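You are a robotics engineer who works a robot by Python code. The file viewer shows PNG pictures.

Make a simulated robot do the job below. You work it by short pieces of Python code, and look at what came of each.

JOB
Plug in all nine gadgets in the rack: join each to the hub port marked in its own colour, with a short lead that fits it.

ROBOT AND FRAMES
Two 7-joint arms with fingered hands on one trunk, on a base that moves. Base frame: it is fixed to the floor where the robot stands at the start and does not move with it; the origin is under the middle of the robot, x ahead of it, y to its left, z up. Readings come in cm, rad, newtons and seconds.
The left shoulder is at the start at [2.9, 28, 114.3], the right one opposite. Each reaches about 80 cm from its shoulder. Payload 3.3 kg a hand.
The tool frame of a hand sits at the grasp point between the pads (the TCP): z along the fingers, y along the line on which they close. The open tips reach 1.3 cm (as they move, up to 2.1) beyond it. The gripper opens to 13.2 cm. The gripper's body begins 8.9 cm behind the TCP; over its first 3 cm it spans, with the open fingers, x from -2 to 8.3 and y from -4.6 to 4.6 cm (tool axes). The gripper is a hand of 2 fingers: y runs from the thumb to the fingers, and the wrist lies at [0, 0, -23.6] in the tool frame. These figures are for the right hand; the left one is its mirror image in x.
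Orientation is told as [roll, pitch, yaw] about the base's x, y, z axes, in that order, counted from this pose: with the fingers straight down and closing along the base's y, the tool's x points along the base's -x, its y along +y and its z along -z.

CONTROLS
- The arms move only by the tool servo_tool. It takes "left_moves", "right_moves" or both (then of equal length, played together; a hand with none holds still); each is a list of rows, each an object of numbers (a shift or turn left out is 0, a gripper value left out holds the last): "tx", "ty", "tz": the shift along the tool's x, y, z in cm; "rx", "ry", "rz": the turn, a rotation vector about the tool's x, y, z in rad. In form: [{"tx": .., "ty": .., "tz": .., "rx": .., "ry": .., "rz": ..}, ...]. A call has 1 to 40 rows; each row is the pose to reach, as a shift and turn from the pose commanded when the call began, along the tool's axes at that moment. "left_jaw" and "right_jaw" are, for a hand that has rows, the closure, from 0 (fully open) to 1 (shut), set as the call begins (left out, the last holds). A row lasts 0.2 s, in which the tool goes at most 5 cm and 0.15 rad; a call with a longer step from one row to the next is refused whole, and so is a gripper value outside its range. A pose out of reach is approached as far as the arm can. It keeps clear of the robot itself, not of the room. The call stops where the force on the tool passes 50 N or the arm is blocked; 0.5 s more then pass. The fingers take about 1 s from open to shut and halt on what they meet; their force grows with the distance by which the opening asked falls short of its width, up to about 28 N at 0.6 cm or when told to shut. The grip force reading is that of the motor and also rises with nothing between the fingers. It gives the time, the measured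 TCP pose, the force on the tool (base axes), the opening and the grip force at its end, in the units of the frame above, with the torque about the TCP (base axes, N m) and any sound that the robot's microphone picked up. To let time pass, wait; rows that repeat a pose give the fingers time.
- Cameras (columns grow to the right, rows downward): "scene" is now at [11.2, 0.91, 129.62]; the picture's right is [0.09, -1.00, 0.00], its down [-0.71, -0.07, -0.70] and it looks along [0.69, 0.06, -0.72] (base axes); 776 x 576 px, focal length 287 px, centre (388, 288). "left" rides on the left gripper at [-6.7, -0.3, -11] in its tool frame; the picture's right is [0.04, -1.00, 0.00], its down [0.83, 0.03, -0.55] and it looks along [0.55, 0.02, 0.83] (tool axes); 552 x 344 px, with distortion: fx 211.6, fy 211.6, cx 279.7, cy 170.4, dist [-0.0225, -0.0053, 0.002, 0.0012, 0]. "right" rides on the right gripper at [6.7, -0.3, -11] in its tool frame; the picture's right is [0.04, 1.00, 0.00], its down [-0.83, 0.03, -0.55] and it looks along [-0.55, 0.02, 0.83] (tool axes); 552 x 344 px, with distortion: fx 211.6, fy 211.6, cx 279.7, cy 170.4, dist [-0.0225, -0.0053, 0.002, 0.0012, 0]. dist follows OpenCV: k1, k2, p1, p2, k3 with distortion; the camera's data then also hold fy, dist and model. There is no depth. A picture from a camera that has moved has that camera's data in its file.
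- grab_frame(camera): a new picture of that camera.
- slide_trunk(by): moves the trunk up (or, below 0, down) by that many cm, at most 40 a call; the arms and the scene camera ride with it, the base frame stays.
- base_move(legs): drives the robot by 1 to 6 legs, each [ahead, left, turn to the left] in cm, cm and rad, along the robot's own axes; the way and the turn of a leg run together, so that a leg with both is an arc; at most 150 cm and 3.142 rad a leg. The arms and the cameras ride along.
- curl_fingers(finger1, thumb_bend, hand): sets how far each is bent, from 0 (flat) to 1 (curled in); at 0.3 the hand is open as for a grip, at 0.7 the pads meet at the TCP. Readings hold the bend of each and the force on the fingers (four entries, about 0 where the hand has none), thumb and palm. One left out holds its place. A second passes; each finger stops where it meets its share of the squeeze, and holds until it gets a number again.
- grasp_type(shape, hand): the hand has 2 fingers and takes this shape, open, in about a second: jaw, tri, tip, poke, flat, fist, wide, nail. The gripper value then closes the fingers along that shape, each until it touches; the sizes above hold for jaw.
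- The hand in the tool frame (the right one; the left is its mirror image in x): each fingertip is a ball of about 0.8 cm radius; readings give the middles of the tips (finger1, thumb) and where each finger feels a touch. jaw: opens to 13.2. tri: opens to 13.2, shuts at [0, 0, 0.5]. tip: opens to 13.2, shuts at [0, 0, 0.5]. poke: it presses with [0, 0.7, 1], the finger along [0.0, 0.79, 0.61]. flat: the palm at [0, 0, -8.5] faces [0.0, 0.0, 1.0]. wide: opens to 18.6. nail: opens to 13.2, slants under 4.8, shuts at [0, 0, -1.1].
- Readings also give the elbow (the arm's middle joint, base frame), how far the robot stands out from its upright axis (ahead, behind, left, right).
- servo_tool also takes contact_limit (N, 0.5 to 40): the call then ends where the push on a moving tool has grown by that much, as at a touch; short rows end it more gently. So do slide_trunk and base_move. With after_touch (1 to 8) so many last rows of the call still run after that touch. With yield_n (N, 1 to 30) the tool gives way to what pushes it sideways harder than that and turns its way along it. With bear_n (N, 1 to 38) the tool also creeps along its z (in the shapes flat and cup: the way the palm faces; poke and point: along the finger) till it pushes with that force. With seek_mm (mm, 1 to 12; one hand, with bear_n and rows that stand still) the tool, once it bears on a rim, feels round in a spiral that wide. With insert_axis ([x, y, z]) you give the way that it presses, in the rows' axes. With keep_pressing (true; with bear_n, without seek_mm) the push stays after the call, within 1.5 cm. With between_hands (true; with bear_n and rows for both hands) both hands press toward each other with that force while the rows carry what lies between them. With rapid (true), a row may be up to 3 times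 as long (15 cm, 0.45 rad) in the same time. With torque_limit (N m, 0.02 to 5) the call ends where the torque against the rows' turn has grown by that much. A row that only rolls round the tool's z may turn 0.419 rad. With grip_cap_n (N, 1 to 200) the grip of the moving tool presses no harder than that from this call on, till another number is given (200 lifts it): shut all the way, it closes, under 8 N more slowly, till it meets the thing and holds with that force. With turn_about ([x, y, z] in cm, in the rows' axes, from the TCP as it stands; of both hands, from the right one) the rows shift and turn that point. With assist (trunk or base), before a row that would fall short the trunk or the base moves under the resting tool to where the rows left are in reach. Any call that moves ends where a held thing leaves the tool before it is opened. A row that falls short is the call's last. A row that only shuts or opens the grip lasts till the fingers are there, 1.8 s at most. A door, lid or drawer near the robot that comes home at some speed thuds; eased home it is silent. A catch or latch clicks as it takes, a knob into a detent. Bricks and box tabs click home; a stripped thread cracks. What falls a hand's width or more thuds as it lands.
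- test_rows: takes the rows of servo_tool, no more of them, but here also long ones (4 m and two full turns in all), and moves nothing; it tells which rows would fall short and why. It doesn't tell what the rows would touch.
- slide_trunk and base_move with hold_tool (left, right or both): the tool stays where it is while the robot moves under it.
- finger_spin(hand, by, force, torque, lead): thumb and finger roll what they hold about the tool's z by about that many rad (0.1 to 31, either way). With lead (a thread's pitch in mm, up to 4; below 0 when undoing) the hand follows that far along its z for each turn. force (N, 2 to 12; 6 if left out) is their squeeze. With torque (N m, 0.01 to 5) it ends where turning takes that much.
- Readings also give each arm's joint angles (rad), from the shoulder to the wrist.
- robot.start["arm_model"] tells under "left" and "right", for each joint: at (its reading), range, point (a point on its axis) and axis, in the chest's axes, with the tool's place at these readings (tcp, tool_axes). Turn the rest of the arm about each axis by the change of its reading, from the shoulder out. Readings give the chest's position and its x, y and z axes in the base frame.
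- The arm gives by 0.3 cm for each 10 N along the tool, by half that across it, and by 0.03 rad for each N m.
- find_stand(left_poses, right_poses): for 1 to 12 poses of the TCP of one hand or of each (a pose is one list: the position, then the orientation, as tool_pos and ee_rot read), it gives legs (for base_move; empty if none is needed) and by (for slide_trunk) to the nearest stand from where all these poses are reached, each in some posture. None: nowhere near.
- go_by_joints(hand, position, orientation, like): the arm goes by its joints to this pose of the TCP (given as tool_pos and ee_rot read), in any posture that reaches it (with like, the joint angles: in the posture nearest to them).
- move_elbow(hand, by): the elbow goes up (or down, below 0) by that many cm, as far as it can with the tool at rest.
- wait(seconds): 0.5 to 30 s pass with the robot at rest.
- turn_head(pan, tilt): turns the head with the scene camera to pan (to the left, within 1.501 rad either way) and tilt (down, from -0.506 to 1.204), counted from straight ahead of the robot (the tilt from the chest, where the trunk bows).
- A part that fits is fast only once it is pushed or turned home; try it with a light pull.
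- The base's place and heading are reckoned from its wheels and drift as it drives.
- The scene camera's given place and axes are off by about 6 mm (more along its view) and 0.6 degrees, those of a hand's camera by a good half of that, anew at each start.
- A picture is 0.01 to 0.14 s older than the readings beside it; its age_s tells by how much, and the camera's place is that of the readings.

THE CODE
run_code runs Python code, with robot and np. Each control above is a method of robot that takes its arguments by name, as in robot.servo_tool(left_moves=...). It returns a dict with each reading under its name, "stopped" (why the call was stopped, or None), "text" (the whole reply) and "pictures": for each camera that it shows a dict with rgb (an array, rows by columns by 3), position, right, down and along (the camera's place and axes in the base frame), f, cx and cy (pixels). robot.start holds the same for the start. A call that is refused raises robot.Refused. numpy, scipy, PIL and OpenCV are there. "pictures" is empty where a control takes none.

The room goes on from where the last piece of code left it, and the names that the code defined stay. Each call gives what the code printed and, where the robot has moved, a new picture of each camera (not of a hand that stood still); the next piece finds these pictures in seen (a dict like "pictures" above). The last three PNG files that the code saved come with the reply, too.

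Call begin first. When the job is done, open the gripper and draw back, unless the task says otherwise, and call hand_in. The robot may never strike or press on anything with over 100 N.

Request:
begin()

```text
The code runs in /workdir/runs/start0.
clock: 0.0
left_tool_pos: [32.18, 25.32, 112.98]
left_ee_rot: [-0.002, 0.0, -0.001]
left_wrist_force: [0.1, -0.6, -0.4]
left_moment: [0.0, -0.01, -0.01]
left_finger_gap: 13.17
left_gripper_force: 0.0
left_shape: jaw
left_bend: [0.3, 0.3]
left_finger forces: [0.0, 0.1, 0.1, 0.0, 0.1, 0.0]
left_fingertips: [[-0.07, 7.43, 0.43], [0.01, -7.48, 0.48]]
left_joint angles: [2.808, 0.44, -2.143, 1.792, -1.461, 1.014, -2.056]
left_elbow: [14.35, 38.08, 139.16]
right_tool_pos: [39.68, -10.18, 112.98]
right_ee_rot: [-0.002, 0.002, 0.0]
right_wrist_force: [-0.9, -0.3, 0.5]
right_moment: [0.01, 0.03, 0.01]
right_finger_gap: 13.18
right_gripper_force: 0.0
right_shape: jaw
right_bend: [0.3, 0.3]
right_finger forces: [0.0, 0.1, 0.1, 0.0, 0.0, 0.1]
right_fingertips: [[-0.02, 7.37, 0.47], [-0.01, -7.4, 0.53]]
right_joint angles: [2.604, -0.182, -2.278, 1.087, -1.464, 1.243, 0.944]
right_elbow: [19.9, -20.58, 136.86]
trunk travel left (down, up): [-42.5, 33.6]
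robot x, y, heading: [0.06, 0.58, 0.001]
stands out: [44.5, 28.0, 45.4, 34.0]
chest position: [1.28, 0.09, 114.29]
chest axes: [[0.999, 0.0, -0.0452], [0.0, 1.0, -0.001], [0.0452, 0.001, 0.999]]
head pan, tilt: [0.093, 0.798]
at 0 s; pictures: scene, right, left
```

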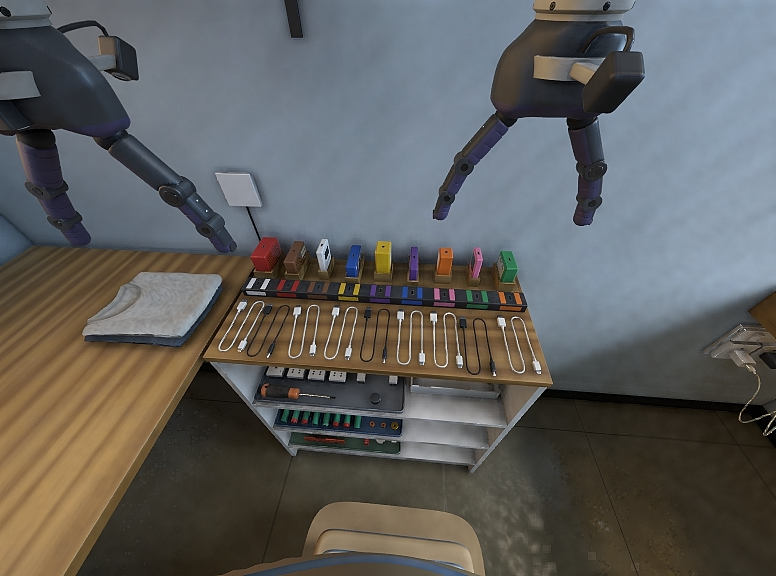

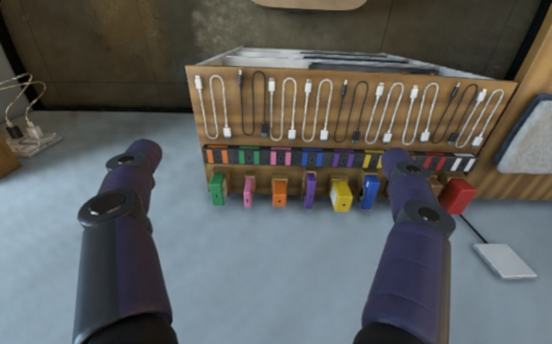

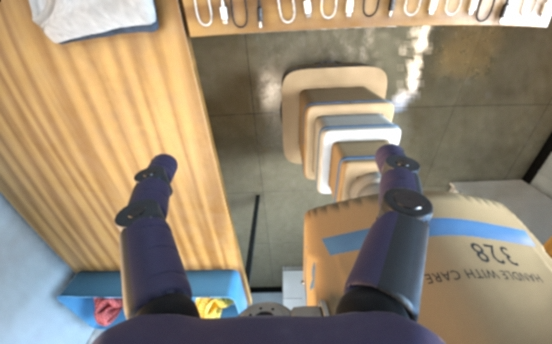

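```python
import numpy as np, cv2, json, time
from PIL import Image
print(robot.start.keys())
for k,v in robot.start['pictures'].items():
    print(k,{kk:(vv if kk!='rgb' else vv.shape) for kk,vv in v.items()})
print(robot.start['arm_model'])
def crop(img,x0,y0,x1,y1,s,name):
    c=img[y0:y1,x0:x1]
    c=cv2.resize(c,None,fx=s,fy=s,interpolation=cv2.INTER_CUBIC)
    Image.fromarray(c).save(name)
crop(robot.start['pictures']['scene']['rgb'],190,220,570,400,4,'a.png')
crop(robot.start['pictures']['right']['rgb'],170,50,530,230,4,'b.png')
```

```text
dict_keys(['stopped', 'text', 'clock', 'left_tool_pos', 'left_ee_rot', 'left_wrist_force', 'left_moment', 'left_finger_gap', 'left_gripper_force', 'left_shape', 'left_bend', 'left_finger forces', 'left_fingertips', 'left_joint angles', 'left_elbow', 'right_tool_pos', 'right_ee_rot', 'right_wrist_force', 'right_moment', 'right_finger_gap', 'right_gripper_force', 'right_shape', 'right_bend', 'right_finger forces', 'right_fingertips', 'right_joint angles', 'right_elbow', 'trunk travel left (down, up)', 'robot x, y, heading', 'stands out', 'chest position', 'chest axes', 'head pan, tilt', 'pictures', 'arm_model'])
scene {'position': array([ 11.2 ,   0.91, 129.62]), 'right': array([ 9.230e-02, -9.957e-01,  7.000e-04]), 'down': array([-0.7148, -0.0667, -0.6961]), 'along': array([ 0.6932,  0.0638, -0.7179]), 'f': 286.6, 'cx': 388.0, 'cy': 288.0, 'age_s': 0.031, 'rgb': (576, 776, 3)}
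right {'position': array([ 32.86, -10.56, 123.98]), 'right': array([-0.041 ,  0.9992, -0.0027]), 'down': array([0.8329, 0.0357, 0.5522]), 'along': array([ 0.5518,  0.0204, -0.8337]), 'f': 211.6, 'cx': 279.7, 'cy': 170.4, 'fy': 211.6, 'dist': array([-0.0225, -0.0053,  0.002 ,  0.0012,  0.    ]), 'model': 'radial', 'age_s': 0.032, 'rgb': (344, 552, 3)}
left {'position': array([ 38.9 ,  25.08, 124.1 ]), 'right': array([-0.0391, -0.9992,  0.0014]), 'down': array([-0.8317,  0.0333,  0.5542]), 'along': array([-0.5538,  0.0205, -0.8323]), 'f': 211.6, 'cx': 279.7, 'cy': 170.4, 'fy': 211.6, 'dist': array([-0.0225, -0.0053,  0.002 ,  0.0012,  0.    ]), 'model': 'radial', 'age_s': 0.041, 'rgb': (344, 552, 3)}
{'left': {'at': [2.80754, 0.43912, -2.14379, 1.79298, -1.46119, 1.01491, -2.05617], 'range': [[-1.15192, 2.96706], [-0.40143, 2.56563], [-2.56563, 2.56563], [0.03491, 2.51327], [-1.46608, 1.46608], [-2.00713, 2.00713], [-3.00197, 3.00197]], 'point': [[1.62, 21.3, 0.1], [1.62, 27.91, 0.11], [4.19, 31.62, 7.59], [11.96, 38.11, 25.51], [24.03, 22.26, 27.35], [29.52, 25.07, 23.87], [29.78, 25.08, 18.38]], 'axis': [[0.0, -1.0, -0.001], [-0.9458, -0.0004, 0.3248], [-0.2939, -0.4243, -0.8565], [0.7199, 0.4912, -0.4904], [-0.4253, -0.2462, -0.8709], [-0.4666, 0.8842, -0.0221], [-0.048, -0.0004, 0.9988]], 'slides': [False, False, False, False, False, False, False], 'tcp': [30.65, 25.08, 0.26], 'tool_axes': [[-0.9988, -0.0007, -0.048], [-0.0007, 1.0, 0.0003], [0.048, 0.0004, -0.9988]]}, 'right': {'at': [2.60473, -0.18117, -2.27678, 1.08699, -1.46503, 1.24285, 0.94335], 'range': [[-1.15192, 2.96706], [-0.40143, 2.56563], [-2.56563, 2.56563], [0.03491, 2.51327], [-1.46608, 1.46608], [-2.00713, 2.00713], [-3.00197, 3.00197]], 'point': [[1.62, -21.53, 0.06], [1.62, -28.13, 0.06], [5.99, -26.57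, 7.46], [17.58, -20.79, 23.46], [31.36, -6.55, 26.13], [36.89, -10.48, 24.11], [37.15, -10.48, 18.61]], 'axis': [[0.0, -1.0, -0.001], [0.861, 0.0005, -0.5086], [0.5003, 0.1793, 0.8471], [-0.7146, 0.6379, 0.287], [0.2155, -0.1896, 0.9579], [0.5863, 0.8096, 0.0284], [0.0475, 0.0006, -0.9989]], 'slides': [False, False, False, False, False, False, False], 'tcp': [38.01, -10.47, 0.5], 'tool_axes': [[-0.9989, 0.0, -0.0475], [-0.0001, 1.0, 0.0006], [0.0475, 0.0006, -0.9989]]}}
at 0 s; pictures: a.png, b.png
```

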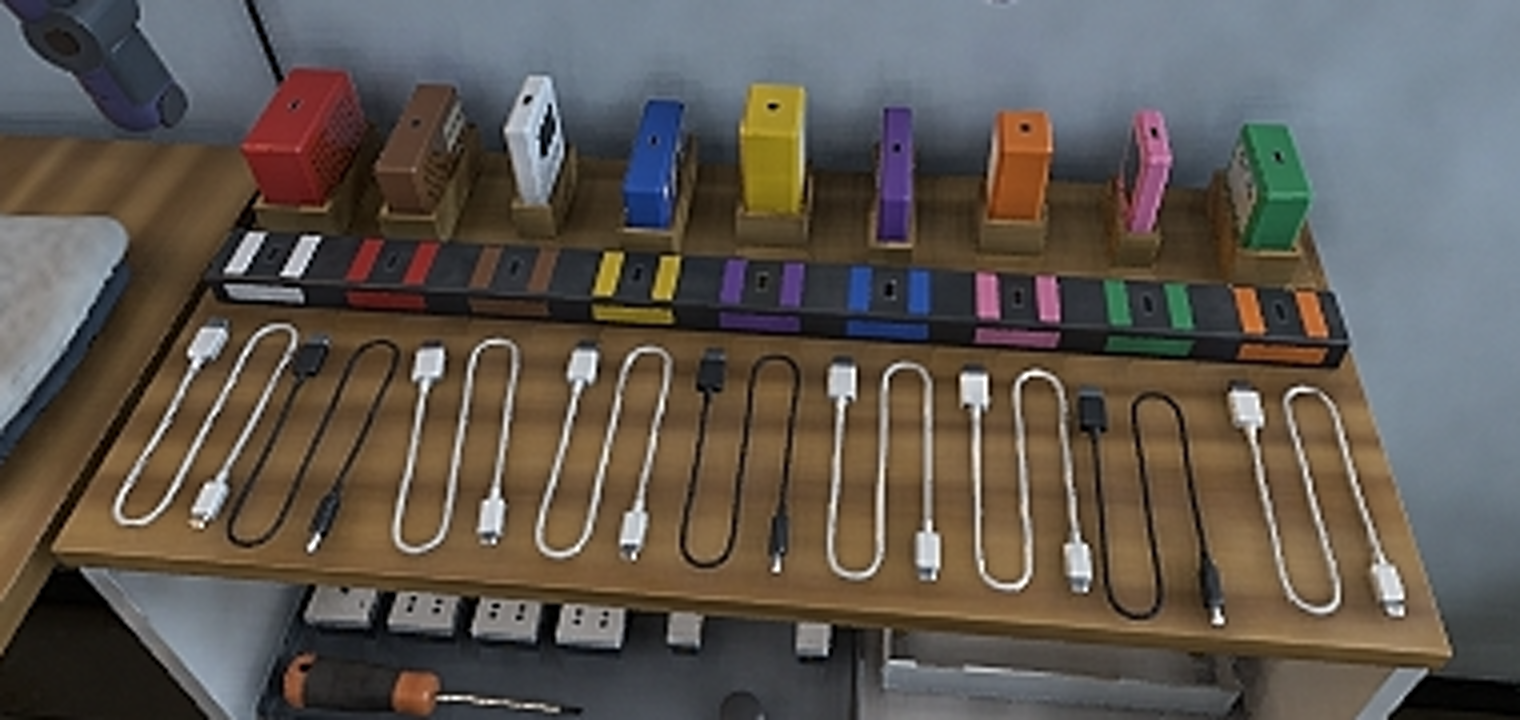

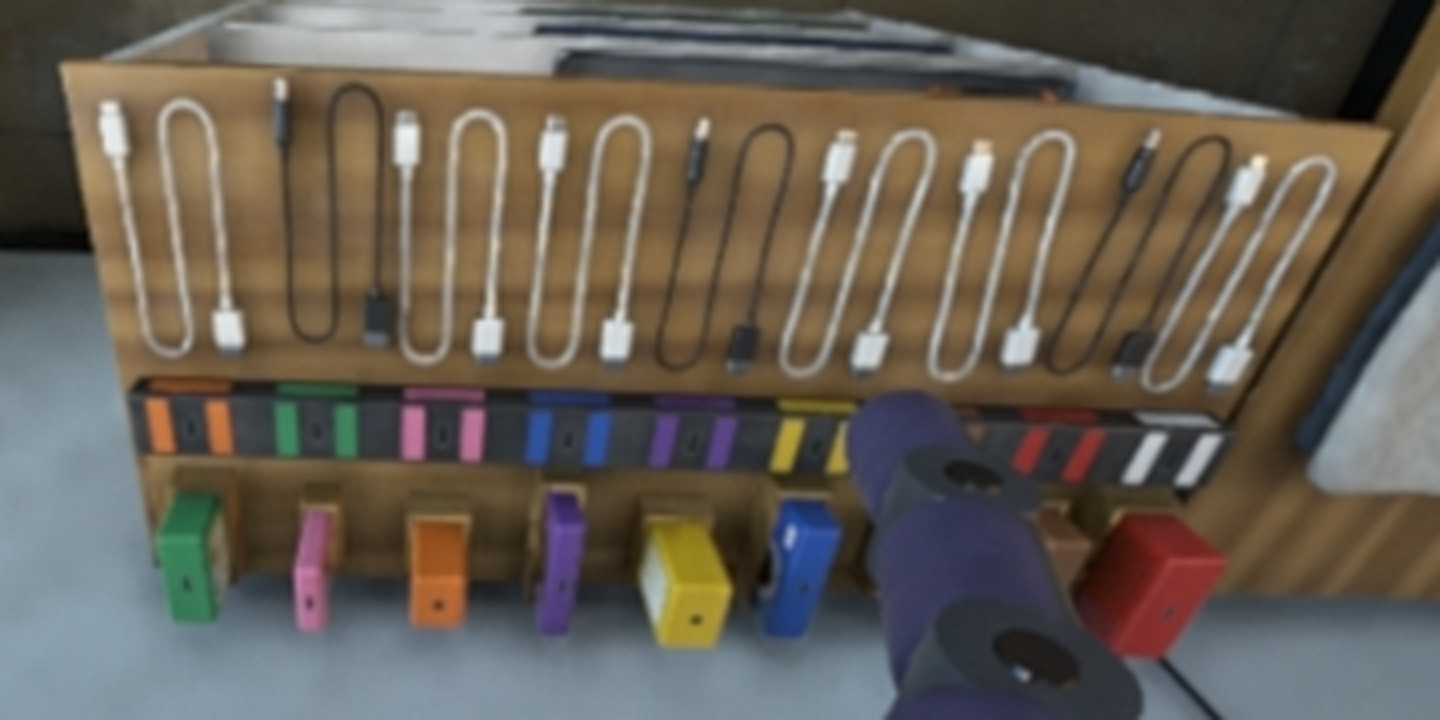

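```python
from scipy.spatial.transform import Rotation as Rot
np.set_printoptions(precision=3,suppress=True,linewidth=160)
def camR(c):
    R=np.array([c['right'],c['down'],c['along']],float).T
    U,_,Vt=np.linalg.svd(R); return U@Vt
def camK(c):
    return np.array([[c['f'],0,c['cx']],[0,c.get('fy',c['f']),c['cy']],[0,0,1.]])
def camD(c):
    return np.array(c.get('dist',np.zeros(5)),float)
def ray(c,u,v):
    p=cv2.undistortPoints(np.array([[[u,v]]],float),camK(c),camD(c))[0,0]
    d=camR(c)@np.array([p[0],p[1],1.]); return np.array(c['position'],float),d/np.linalg.norm(d)
def proj(c,P):
    P=np.atleast_2d(np.array(P,float)); Q=(P-np.array(c['position']))@camR(c)
    uv,_=cv2.projectPoints(Q,np.zeros(3),np.zeros(3),camK(c),camD(c)); return uv[:,0,:]
def onz(c,u,v,z):
    o,d=ray(c,u,v); return o+d*(z-o[2])/d[2]
def tri(obs):
    A=np.zeros((3,3));b=np.zeros(3);L=[]
    for c,u,v in obs:
        o,d=ray(c,u,v);M=np.eye(3)-np.outer(d,d);A+=M;b+=M@o;L.append((o,M))
    p=np.linalg.solve(A,b); return p,[round(float(np.linalg.norm(M@(p-o))),2) for o,M in L]
S0=robot.start['pictures']['scene'];R0=robot.start['pictures']['right']
def s(u,v): return (S0,190+u/4-.375,220+v/4-.375)
def r(u,v): return (R0,170+u/4-.375,50+v/4-.375)
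for n,a,b in [('front right',(1450,655),(62,62)),('front left',(55,550),(1390,130)),('hub orange',(1281,312),(190,428)),('hub pink',(1017,297),(443,435)),('hub purple',(762,282),(692,443)),('hub white',(272,254),(1171,457)),
 ('green',(1277,157),(186,584)),('pink',(1154,132),(309,602)),('orange',(1025,128),(438,605)),('purple',(897,148),(562,586)),('yellow',(772,106),(696,620)),('blue',(654,140),(803,583)),('red',(294,105),(1169,612)),
 ('A9',(1246,408),(229,328)),('small9',(1386,582),(113,138)),('A1',(207,343),(1232,365))]:
    print(n,*tri([s(*a),r(*b)]))
```

```text
front right [ 39.35  -29.097  76.86 ] [0.59, 0.59]
front left [39.092 42.603 75.616] [0.27, 0.27]
hub orange [ 59.594 -24.487  78.77 ] [0.6, 0.6]
hub pink [60.282 -8.911 77.58 ] [0.58, 0.58]
hub purple [60.454  7.099 77.139] [0.5, 0.5]
hub white [59.761 38.761 77.466] [0.37, 0.37]
green [ 68.059 -24.503  83.655] [0.67, 0.67]
pink [ 68.656 -16.827  84.426] [0.65, 0.65]
orange [69.357 -8.899 83.554] [0.56, 0.56]
purple [69.188 -0.831 81.455] [0.48, 0.48]
yellow [69.413  7.41  84.094] [0.45, 0.45]
blue [68.339 15.044 81.478] [0.55, 0.55]
red [68.42  39.178 82.825] [0.27, 0.27]
A9 [ 53.818 -22.007  76.592] [0.6, 0.6]
small9 [ 42.98  -27.004  76.988] [0.63, 0.63]
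A1 [53.738 41.058 75.614] [0.25, 0.25]
at 0 s; pictures: none, as the robot has not moved
```

```python
from scipy.optimize import least_squares
RD=np.diag([-1.,1,-1])
def e2R(e): return Rot.from_euler('xyz',e).as_matrix()@RD
def R2e(R): return Rot.from_matrix(R@RD).as_euler('xyz')
def rv(v): return Rot.from_rotvec(v).as_matrix()
def Rx(a): return rv([a,0,0])
def Ry(a): return rv([0,a,0])
def Rz(a): return rv([0,0,a])
def unit(v): v=np.array(v,float); return v/np.linalg.norm(v)
D=np.pi/180
ST=dict(robot.start)
def upd(r):
    for k,v in r.items():
        if k!='pictures': ST[k]=v
    return r
def pose(h): return np.array(ST[h+'_tool_pos'],float),e2R(ST[h+'_ee_rot'])
AM=robot.start['arm_model']
def chest():
    A=np.array(ST['chest axes'],float).T; U,_,Vt=np.linalg.svd(A); return np.array(ST['chest position'],float),U@Vt
def _rod(a,t):
    K=np.array([[0,-a[2],a[1]],[a[2],0,-a[0]],[-a[1],a[0],0]]); return np.eye(3)+np.sin(t)*K+(1-np.cos(t))*K@K
AMn={h:dict(at=np.array(AM[h]['at']),rng=np.array(AM[h]['range']),pt=np.array(AM[h]['point']),ax=np.array([unit(a) for a in AM[h]['axis']]),tcp=np.array(AM[h]['tcp']),R=np.array(AM[h]['tool_axes']).T) for h in AM}
def fk(h,q,ch=None,full=False):
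    m=AMn[h]; cp,cR=ch or chest(); R=cR.copy(); t=cp.copy(); P=[];A=[]
    for i in range(7):
        P.append(R@m['pt'][i]+t);A.append(R@m['ax'][i])
        Ri=_rod(m['ax'][i],q[i]-m['at'][i]); t=t+R@(m['pt'][i]-Ri@m['pt'][i]); R=R@Ri
    p=R@m['tcp']+t; Rt=R@m['R']
    return (p,Rt,np.array(P),np.array(A)) if full else (p,Rt)
for h in('left','right'):
    p,R=fk(h,ST[h+'_joint angles']); print(h,p,R2e(R),pose(h)[0])
    print(fk(h,np.zeros(7),full=True))
for z in (0,10,20,30): print(z,onz(S0,390,503,z),onz(S0,305,540,z),onz(S0,480,545,z))
print(robot.start['text'])
print([m for m in dir(robot) if not m.startswith('_')])
```

```text
left [ 31.95   25.156 113.183] [-0.002 -0.005  0.001] [ 32.18  25.32 112.98]
(array([-0.436, 27.995, 34.716]), array([[-0.   ,  0.999, -0.042],
       [ 1.   ,  0.   , -0.   ],
       [-0.   , -0.042, -0.999]]), array([[  2.902,  21.39 , 114.295],
       [  2.903,  28.   , 114.292],
       [  2.534,  28.004, 105.564],
       [  4.513,  28.01 ,  85.077],
       [  0.854,  28.008,  65.407],
       [  0.562,  28.007,  58.332],
       [  0.331,  27.998,  52.841]]), array([[-0.   , -1.   ,  0.   ],
       [ 0.999, -0.   , -0.042],
       [ 0.042, -0.   ,  0.999],
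       [ 0.   , -1.   ,  0.   ],
       [ 0.999,  0.   , -0.042],
       [ 0.   , -1.   ,  0.   ],
       [ 0.042,  0.   ,  0.999]]))
right [ 39.289 -10.388 113.039] [-0.001 -0.002 -0.   ] [ 39.68 -10.18 112.98]
(array([ -0.42, -28.05,  34.73]), array([[ 0.   ,  0.999, -0.042],
       [ 1.   , -0.   , -0.   ],
       [-0.   , -0.042, -0.999]]), array([[  2.902, -21.44 , 114.298],
       [  2.905, -28.04 , 114.292],
       [  2.539, -28.046, 105.566],
       [  4.521, -28.044,  85.076],
       [  0.868, -28.048,  65.418],
       [  0.57 , -28.052,  58.346],
       [  0.339, -28.049,  52.845]]), array([[-0.   , -1.   ,  0.   ],
       [-0.999,  0.   ,  0.042],
       [-0.042, -0.   , -0.999],
       [ 0.   , -1.   ,  0.   ],
       [-0.999, -0.   ,  0.042],
       [-0.   , -1.   ,  0.   ],
       [-0.042, -0.   , -0.999]]))
0 [27.674  1.618  0.   ] [14.899 29.507  0.   ] [ 19.106 -29.583   0.   ]
10 [26.403  1.563 10.   ] [14.613 27.301 10.   ] [ 18.496 -27.231  10.   ]
20 [25.132  1.509 20.   ] [14.328 25.095 20.   ] [ 17.886 -24.878  20.   ]
30 [23.861  1.454 30.   ] [14.043 22.888 30.   ] [ 17.276 -22.526  30.   ]
clock: 0.0
left_tool_pos: [32.18, 25.32, 112.98]
left_ee_rot: [-0.002, 0.0, -0.001]
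left_wrist_force: [0.1, -0.6, -0.4]
left_moment: [0.0, -0.01, -0.01]
left_finger_gap: 13.17
left_gripper_force: 0.0
left_shape: jaw
left_bend: [0.3, 0.3]
left_finger forces: [0.0, 0.1, 0.1, 0.0, 0.1, 0.0]
left_fingertips: [[-0.07, 7.43, 0.43], [0.01, -7.48, 0.48]]
left_joint angles: [2.808, 0.44, -2.143, 1.792, -1.461, 1.014, -2.056]
left_elbow: [14.35, 38.08, 139.16]
right_tool_pos: [39.68, -10.18, 112.98]
right_ee_rot: [-0.002, 0.002, 0.0]
right_wrist_force: [-0.9, -0.3, 0.5]
right_moment: [0.01, 0.03, 0.01]
right_finger_gap: 13.18
right_gripper_force: 0.0
right_shape: jaw
right_bend: [0.3, 0.3]
right_finger forces: [0.0, 0.1, 0.1, 0.0, 0.0, 0.1]
right_fingertips: [[-0.02, 7.37, 0.47], [-0.01, -7.4, 0.53]]
right_joint angles: [2.604, -0.182, -2.278, 1.087, -1.464, 1.243, 0.944]
right_elbow: [19.9, -20.58, 136.86]
trunk travel left (down, up): [-42.5, 33.6]
robot x, y, heading: [0.06, 0.58, 0.001]
stands out: [44.5, 28.0, 45.4, 34.0]
chest position: [1.28, 0.09, 114.29]
chest axes: [[0.999, 0.0, -0.0452], [0.0, 1.0, -0.001], [0.0452, 0.001, 0.999]]
head pan, tilt: [0.093, 0.798]
['Refused', 'start']
at 0 s; pictures: none, as the robot has not moved
```

```python
import pickle,os
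def ik(h,p,R,q0,ch=None,w0=0.02,margin=0.03):
    m=AMn[h]; ch=ch or chest(); lo=m['rng'][:,0]+margin; hi=m['rng'][:,1]-margin
    q=np.clip(np.array(q0,float),lo,hi)
    for it in range(80):
        pp,RR,P,A=fk(h,q,ch,True)
        e=np.r_[p-pp,20*Rot.from_matrix(R@RR.T).as_rotvec()]
        if np.linalg.norm(e)<0.01: break
        J=np.r_[np.cross(A,pp-P).T,20*A.T]
        free=np.ones(7,bool)
        for k in range(4):
            Jf=J*free; dq=Jf.T@np.linalg.solve(Jf@Jf.T+np.eye(6)*1.0,e)
            bad=free&(((q<=lo+1e-6)&(dq<0))|((q>=hi-1e-6)&(dq>0)))
            if not bad.any(): break
            free&=~bad
        n=np.abs(dq).max()
        if n<1e-5: break
        if n>0.35: dq*=0.35/n
        q=np.clip(q+dq,lo,hi)
    return q,np.linalg.norm(e)
def lim_margin(h,q):
    m=AMn[h]; return np.minimum(q-m['rng'][:,0],m['rng'][:,1]-q)
def ik_all(h,p,R,ch=None,n=20,seed=0):
    rs=np.random.RandomState(seed); m=AMn[h]; out=[]
    for i in range(n):
        q0=rs.uniform(m['rng'][:,0],m['rng'][:,1]) if i else np.array(ST[h+'_joint angles'])
        q,e=ik(h,p,R,q0,ch)
        if e<0.05: out.append(q)
    out.sort(key=lambda q:-lim_margin(h,q).min())
    return out
def rows_to(h,way,step=3.0,rstep=0.12,start=None,nmin=1):
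    p0,R0_=start or pose(h); rows=[]; pc,Rc=p0,R0_
    for p,R in way:
        p=np.array(p,float); R=Rc if R is None else R
        w=Rot.from_matrix(Rc.T@R).as_rotvec()
        n=max(nmin,int(np.ceil(max(np.linalg.norm(p-pc)/step,np.linalg.norm(w)/rstep))))
        for i in range(1,n+1):
            pi=pc+(p-pc)*i/n; Ri=Rc@rv(w*i/n)
            t=R0_.T@(pi-p0); r_=Rot.from_matrix(R0_.T@Ri).as_rotvec()
            rows.append(dict(tx=float(t[0]),ty=float(t[1]),tz=float(t[2]),rx=float(r_[0]),ry=float(r_[1]),rz=float(r_[2])))
        pc,Rc=p,R
    return rows
PIC={}
def brief(h,r=None):
    print(h,'pos',np.array(ST[h+'_tool_pos']),'rot',ST[h+'_ee_rot'],'F',ST[h+'_wrist_force'],'gap',ST[h+'_finger_gap'],'grip',ST[h+'_gripper_force'],'q',np.round(ST[h+'_joint angles'],2),'| stop:',ST['stopped'])
def servo(h,rows,jaw=None,quiet=False,**kw):
    a={h+'_moves':rows}
    if jaw is not None: a[h+'_jaw']=float(jaw)
    r=upd(robot.servo_tool(**a,**kw)); PIC.update(r['pictures'])
    if not quiet or r['stopped']: brief(h)
    return r
def move(h,p,R=None,jaw=None,step=3.0,rstep=0.12,quiet=False,via=(),hold=0,**kw):
    rows=rows_to(h,list(via)+[(p,R)],step,rstep)
    assert len(rows)+hold<=40,len(rows)
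    return servo(h,rows+[rows[-1]]*hold,jaw,quiet,**kw)
def test(h,way):
    r=robot.test_rows(**{h+'_moves':rows_to(h,way,step=10,rstep=0.4)}); return r
def grab(cam):
    r=robot.grab_frame(camera=cam); c=r['pictures'][cam]; PIC[cam]=c; return c
r_=test('right',[((52,-20,90),e2R([0,0,0]))]); print(r_['text']); print(r_.keys())
print(onz(S0,293,455,0),onz(S0,470,471,0))
```

```text
every row is in reach
right fingertips at the last pose, as now bent (base frame): [[51.8, -12.8, 89.5], [51.8, -27.6, 89.5]]
dict_keys(['stopped', 'text', 'every row is in reach', 'right fingertips at the last pose, as now bent (base frame)', 'pictures'])
[39.585 41.852  0.   ] [ 40.553 -28.502   0.   ]
at 0 s; pictures: scene
```

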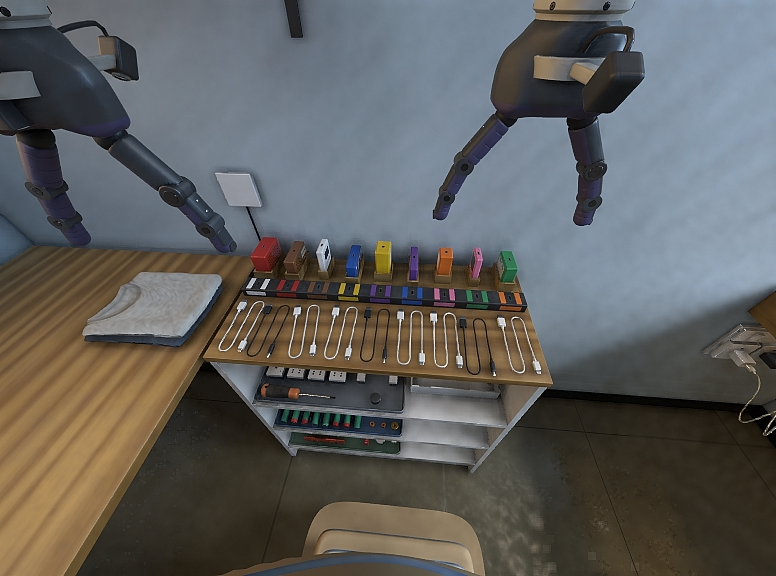

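```python
r_=move('right',(50,-20,88),e2R([0,0,0]),step=4)
print(r_['text'])
c=PIC['right']; crop(c['rgb'],0,0,552,344,3,'a.png')
VIEWS={'v1':c}
```

```text
right pos [ 50.17 -20.08  87.73] rot [0.0, 0.002, 0.002] F [-0.7, 0.1, -0.3] gap 13.18 grip 0.1 q [ 1.97  0.12 -2.27  1.13 -1.12  0.59  1.02] | stop: None
clock: 2.1
left_tool_pos: [32.37, 25.28, 112.9]
left_ee_rot: [-0.002, 0.001, -0.001]
left_wrist_force: [-0.1, -0.2, -0.2]
left_moment: [-0.02, 0.01, 0.05]
left_finger_gap: 13.17
left_gripper_force: 0.1
left_shape: jaw
left_bend: [0.3, 0.3]
left_finger forces: [0.0, 0.1, 0.0, 0.1, 0.0, 0.0]
left_fingertips: [[-0.07, 7.43, 0.43], [0.01, -7.48, 0.48]]
left_joint angles: [2.805, 0.445, -2.14, 1.801, -1.457, 1.011, -2.047]
left_elbow: [14.48, 38.57, 139.42]
right_tool_pos: [50.17, -20.08, 87.73]
right_ee_rot: [0.0, 0.002, 0.002]
right_wrist_force: [-0.7, 0.1, -0.3]
right_moment: [0.01, -0.04, 0.01]
right_finger_gap: 13.18
right_gripper_force: 0.1
right_shape: jaw
right_bend: [0.3, 0.3]
right_finger forces: [0.1, 0.0, 0.1, 0.0, 0.0, 0.1]
right_fingertips: [[-0.02, 7.37, 0.47], [-0.01, -7.4, 0.53]]
right_joint angles: [1.974, 0.122, -2.267, 1.129, -1.117, 0.593, 1.016]
right_elbow: [30.81, -29.22, 123.22]
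right joints allow a turn about the tool's z of: [2.094, -4.189]
trunk travel left (down, up): [-42.5, 33.6]
robot x, y, heading: [0.06, 0.58, 0.001]
stands out: [54.9, 28.0, 45.4, 36.9]
chest position: [1.36, -0.01, 114.5]
chest axes: [[0.999, 0.0, -0.0455], [0.0, 1.0, -0.0003], [0.0455, 0.0003, 0.999]]
head pan, tilt: [0.093, 0.798]
Traceback (most recent call last):
  File "code5", line 4, in <module>
    c=PIC['right']; crop(c['rgb'],0,0,552,344,3,'a.png')
      ~~~^^^^^^^^^
KeyError: 'right'
at 2 s; pictures: scene, right
```

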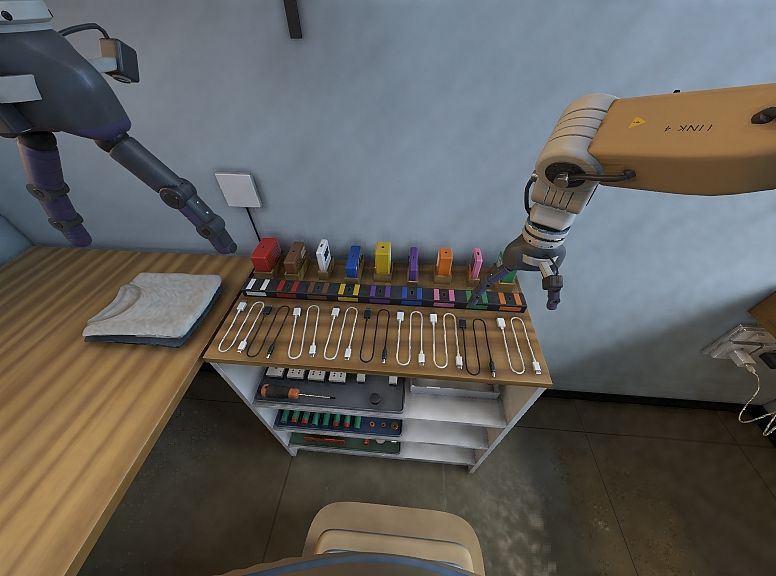

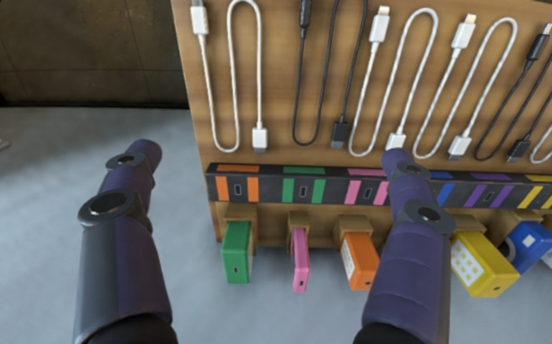

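```python
def RZC(h,z,c):
    """tool rotation from finger direction z and camera side c"""
    z=unit(z); c=np.array(c,float); c=unit(c-z*(c@z)); x=c if h=='right' else -c
    return np.array([x,np.cross(z,x),z]).T
th=45*D
cp,cR=chest()
for dx,dz in [(0,0),(8,0),(12,0),(12,-10),(12,8)]:
    ch=(cp+[dx,0,dz],cR); print('stand',dx,dz)
    for n,x,z_,zd,cd in [('pickA',54,76.5,(np.sin(th),0,-np.cos(th)),(0,0,1)),('pickS',43,76.5,(-np.sin(th),0,-np.cos(th)),(0,0,1)),
        ('hubR',60,81,(0,np.cos(th),-np.sin(th)),(0,0,-1)),('hubL',60,81,(0,-np.cos(th),-np.sin(th)),(0,0,-1)),
        ('gadR',69,86,(0,np.cos(th),-np.sin(th)),(0,0,-1)),('gadL',69,86,(0,-np.cos(th),-np.sin(th)),(0,0,-1))]:
        o=[]
        for y in(-40,-25,-9,7,23,39):
            s_=ik_all('right',np.array([x,y,z_]),RZC('right',zd,cd),ch,n=4)
            o.append('%.2f'%lim_margin('right',s_[0]).min() if s_ else ' -- ')
        print('  ',n,o)
```

```text
stand 0 0
   pickA ['0.03', '0.04', '0.23', '0.03', ' -- ', ' -- ']
   pickS [' -- ', ' -- ', ' -- ', ' -- ', ' -- ', ' -- ']
   hubR [' -- ', ' -- ', ' -- ', ' -- ', ' -- ', ' -- ']
   hubL [' -- ', ' -- ', ' -- ', ' -- ', ' -- ', ' -- ']
   gadR [' -- ', ' -- ', ' -- ', ' -- ', ' -- ', ' -- ']
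   gadL [' -- ', ' -- ', ' -- ', ' -- ', ' -- ', ' -- ']
stand 8 0
   pickA ['0.03', '0.03', '0.03', '0.03', ' -- ', ' -- ']
   pickS [' -- ', ' -- ', ' -- ', ' -- ', ' -- ', ' -- ']
   hubR [' -- ', '0.39', '0.35', '0.27', ' -- ', ' -- ']
   hubL ['0.14', '0.08', ' -- ', ' -- ', ' -- ', ' -- ']
   gadR [' -- ', ' -- ', ' -- ', ' -- ', ' -- ', ' -- ']
   gadL [' -- ', ' -- ', ' -- ', ' -- ', ' -- ', ' -- ']
stand 12 0
   pickA ['0.03', '0.03', '0.03', '0.03', ' -- ', ' -- ']
   pickS [' -- ', ' -- ', ' -- ', ' -- ', ' -- ', ' -- ']
   hubR ['0.17', '0.20', '0.37', '0.37', ' -- ', ' -- ']
   hubL [' -- ', '0.05', ' -- ', ' -- ', ' -- ', ' -- ']
   gadR [' -- ', ' -- ', '0.28', ' -- ', ' -- ', ' -- ']
   gadL ['0.20', ' -- ', ' -- ', ' -- ', ' -- ', ' -- ']
stand 12 -10
   pickA ['0.12', '0.07', '0.08', ' -- ', ' -- ', ' -- ']
   pickS [' -- ', ' -- ', '0.03', ' -- ', ' -- ', ' -- ']
   hubR ['0.14', '0.22', '0.39', '0.48', ' -- ', ' -- ']
   hubL [' -- ', ' -- ', ' -- ', ' -- ', ' -- ', ' -- ']
   gadR [' -- ', '0.18', '0.32', ' -- ', ' -- ', ' -- ']
   gadL ['0.03', ' -- ', ' -- ', ' -- ', ' -- ', ' -- ']
stand 12 8
   pickA ['0.03', '0.04', '0.64', '0.03', ' -- ', ' -- ']
   pickS [' -- ', ' -- ', ' -- ', ' -- ', ' -- ', ' -- ']
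   hubR [' -- ', '0.35', '0.51', '0.28', ' -- ', ' -- ']
   hubL [' -- ', '0.07', ' -- ', ' -- ', ' -- ', ' -- ']
   gadR [' -- ', ' -- ', ' -- ', ' -- ', ' -- ', ' -- ']
   gadL [' -- ', ' -- ', ' -- ', ' -- ', ' -- ', ' -- ']
at 2 s; pictures: none, as the robot has not moved
```

```python
L0=robot.start['pictures']['left']
crop(L0['rgb'],250,30,450,230,5,'a.png')
crop(S0['rgb'],260,420,520,576,5,'b.png')
for z in (0,5,10,15,20,25,30): print(z,onz(S0,395,504,z),onz(L0,335,66,z),onz(L0,283,100,z),onz(L0,387,95,z))
```

```text
0 [27.55 -0.22  0.  ] [22.16  -3.949  0.   ] [ 5.183 24.331  0.   ] [  5.952 -35.406   0.   ]
5 [26.919 -0.176  5.   ] [22.834 -2.779  5.   ] [ 6.542 24.361  5.   ] [  7.28  -32.969   5.   ]
10 [26.288 -0.133 10.   ] [23.509 -1.609 10.   ] [ 7.9   24.392 10.   ] [  8.607 -30.532  10.   ]
15 [25.658 -0.089 15.   ] [24.183 -0.44  15.   ] [ 9.259 24.422 15.   ] [  9.935 -28.095  15.   ]
20 [25.027 -0.046 20.   ] [24.858  0.73  20.   ] [10.617 24.452 20.   ] [ 11.262 -25.658  20.   ]
25 [24.396 -0.002 25.   ] [25.532  1.899 25.   ] [11.976 24.482 25.   ] [ 12.59  -23.221  25.   ]
30 [23.766  0.042 30.   ] [26.207  3.069 30.   ] [13.334 24.512 30.   ] [ 13.917 -20.784  30.   ]
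at 2 s; pictures: a.png, b.png
```

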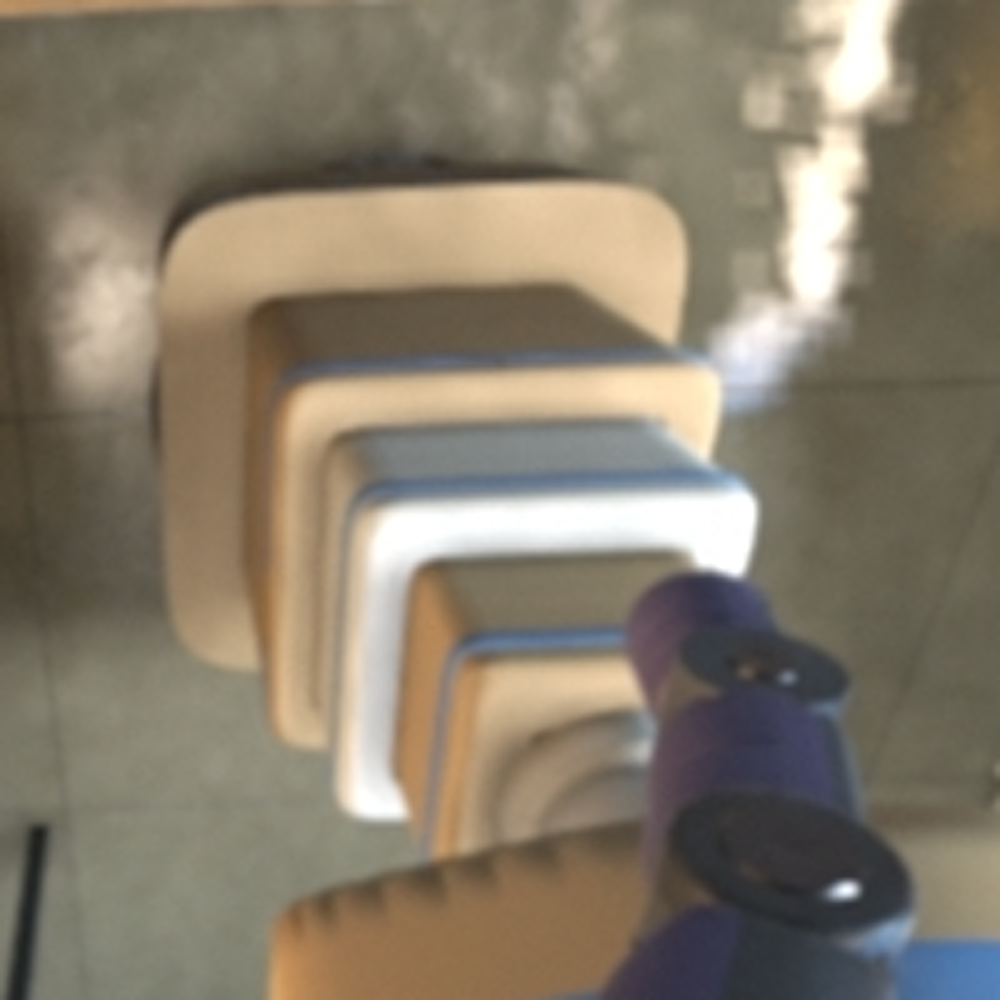

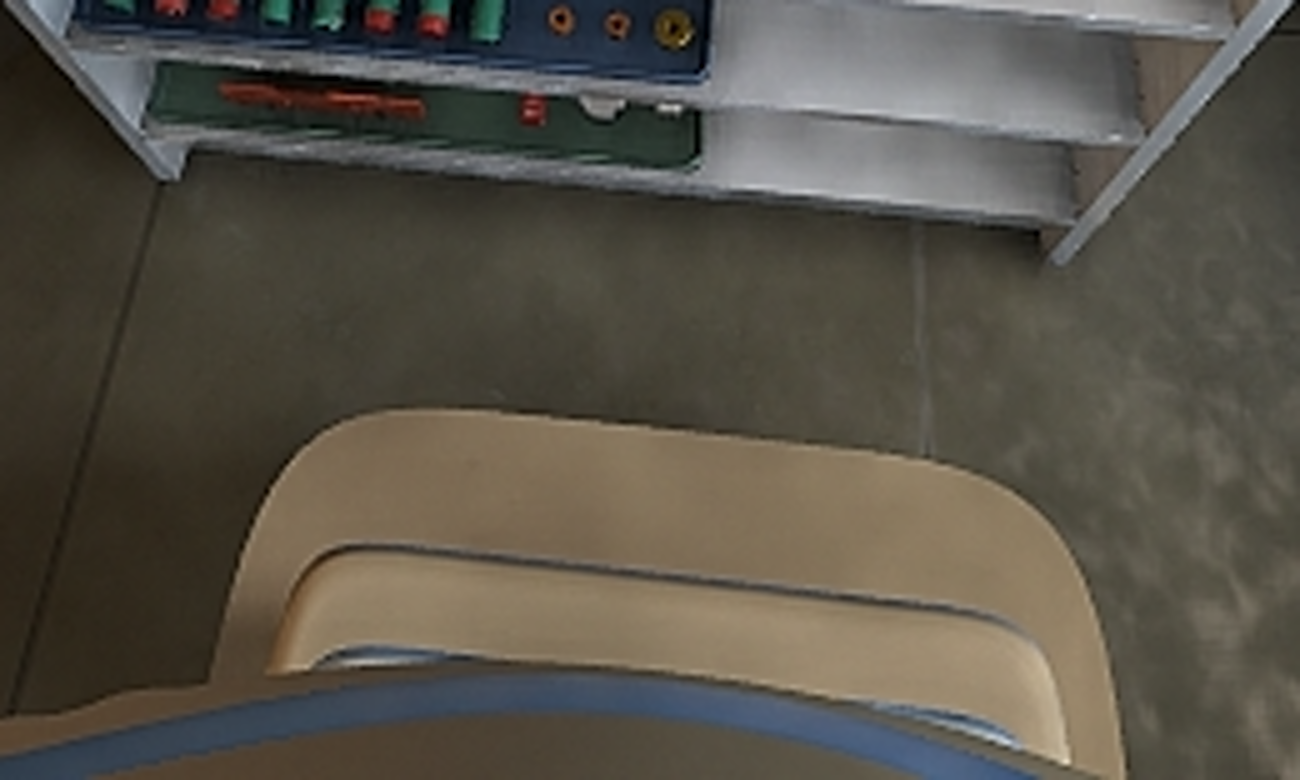

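```python
move('right',(42,-20,92),e2R([0,0,0]),step=4)
r_=upd(robot.base_move(legs=[[9.5,0,0]],contact_limit=10))
print(r_['text'])
```

```text
right pos [ 41.67 -19.94  92.18] rot [0.0, -0.001, 0.001] F [0.3, -0.3, -0.5] gap 13.18 grip 0.0 q [ 2.13  0.35 -2.05  1.69 -1.23  0.44  1.3 ] | stop: None
clock: 6.2
left_tool_pos: [41.74, 25.14, 112.99]
left_ee_rot: [-0.002, 0.001, -0.002]
left_wrist_force: [-0.8, 0.5, 1.0]
left_moment: [-0.01, -0.01, -0.01]
left_finger_gap: 13.17
left_gripper_force: 0.0
left_shape: jaw
left_bend: [0.3, 0.3]
left_finger forces: [0.0, 0.1, 0.0, 0.0, 0.0, 0.1]
left_fingertips: [[-0.07, 7.43, 0.43], [0.01, -7.48, 0.48]]
left_joint angles: [2.805, 0.445, -2.14, 1.801, -1.457, 1.011, -2.047]
left_elbow: [23.96, 38.46, 139.37]
right_tool_pos: [51.12, -20.03, 92.32]
right_ee_rot: [0.0, 0.001, -0.001]
right_wrist_force: [-0.6, -0.7, 0.4]
right_moment: [-0.02, 0.02, -0.01]
right_finger_gap: 13.18
right_gripper_force: 0.0
right_shape: jaw
right_bend: [0.3, 0.3]
right_finger forces: [0.0, 0.1, 0.1, 0.0, 0.0, 0.0]
right_fingertips: [[-0.02, 7.37, 0.47], [-0.01, -7.4, 0.53]]
right_joint angles: [2.131, 0.351, -2.047, 1.689, -1.23, 0.443, 1.299]
right_elbow: [37.55, -35.79, 127.35]
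trunk travel left (down, up): [-42.7, 33.4]
robot x, y, heading: [9.23, -0.01, -0.002]
stands out: [46.1, 28.9, 45.4, 42.5]
chest position: [10.73, -0.04, 114.5]
chest axes: [[0.999, -0.0017, -0.0456], [0.0017, 1.0, -0.0002], [0.0456, 0.0001, 0.999]]
head pan, tilt: [0.093, 0.798]
at 6 s; pictures: scene, right, left
```

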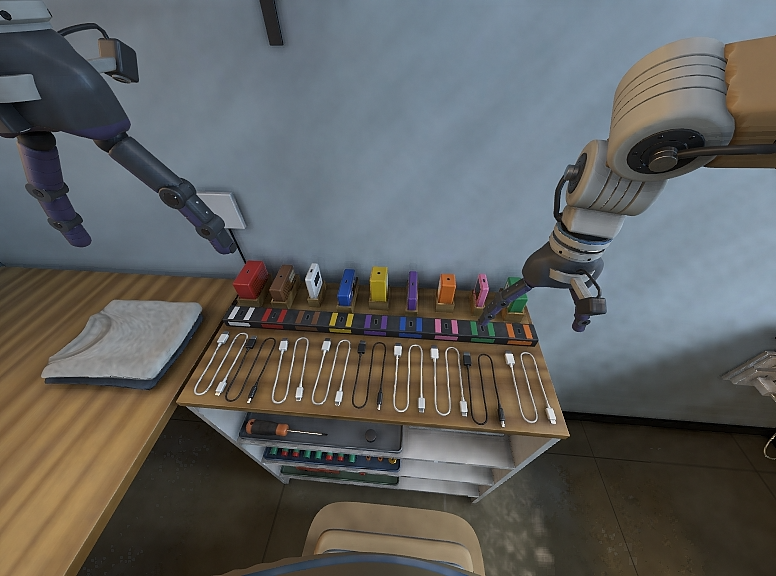

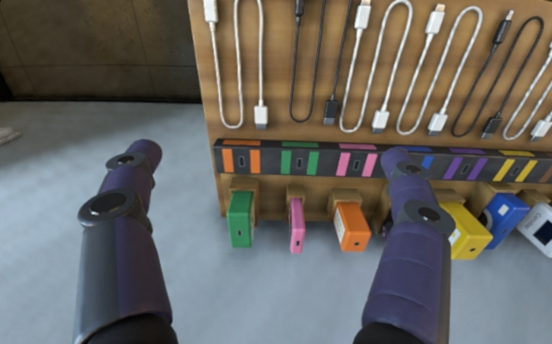

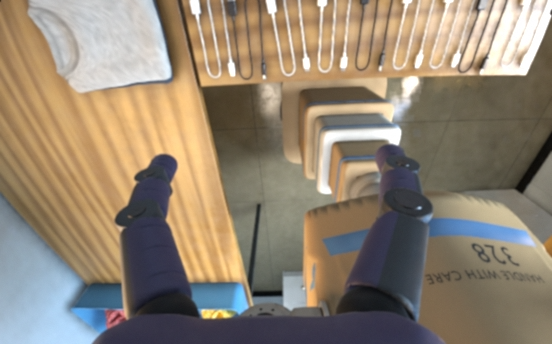

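```python
VIEWS={}
for i,y in enumerate((-23,-11,1)):
    move('right',(46,y,82.5),e2R([0,0,0]),step=4)
    robot.wait(seconds=0.5)
    VIEWS['lead%d'%i]=c=grab('right'); crop(c['rgb'],100,0,460,260,4,'abc'[i]+'.png')
```

```text
right pos [ 46.15 -23.14  82.44] rot [0.0, -0.001, -0.001] F [0.0, -0.2, 0.5] gap 13.18 grip 0.0 q [ 1.95  0.5  -2.12  1.96 -1.11  0.13  1.41] | stop: None
right pos [ 45.59 -10.86  82.46] rot [0.0, 0.001, -0.001] F [-0.3, 0.4, -0.1] gap 13.18 grip 0.0 q [ 1.88  0.12 -2.    1.77 -1.13  0.18  1.63] | stop: None
right pos [46.01  0.83 82.45] rot [-0.005, 0.002, -0.001] F [0.3, -0.4, 0.7] gap 13.18 grip 0.0 q [ 1.84 -0.27 -1.97  1.32 -1.18  0.32  1.61] | stop: None
at 12 s; pictures: scene, right, a.png, b.png, c.png
```

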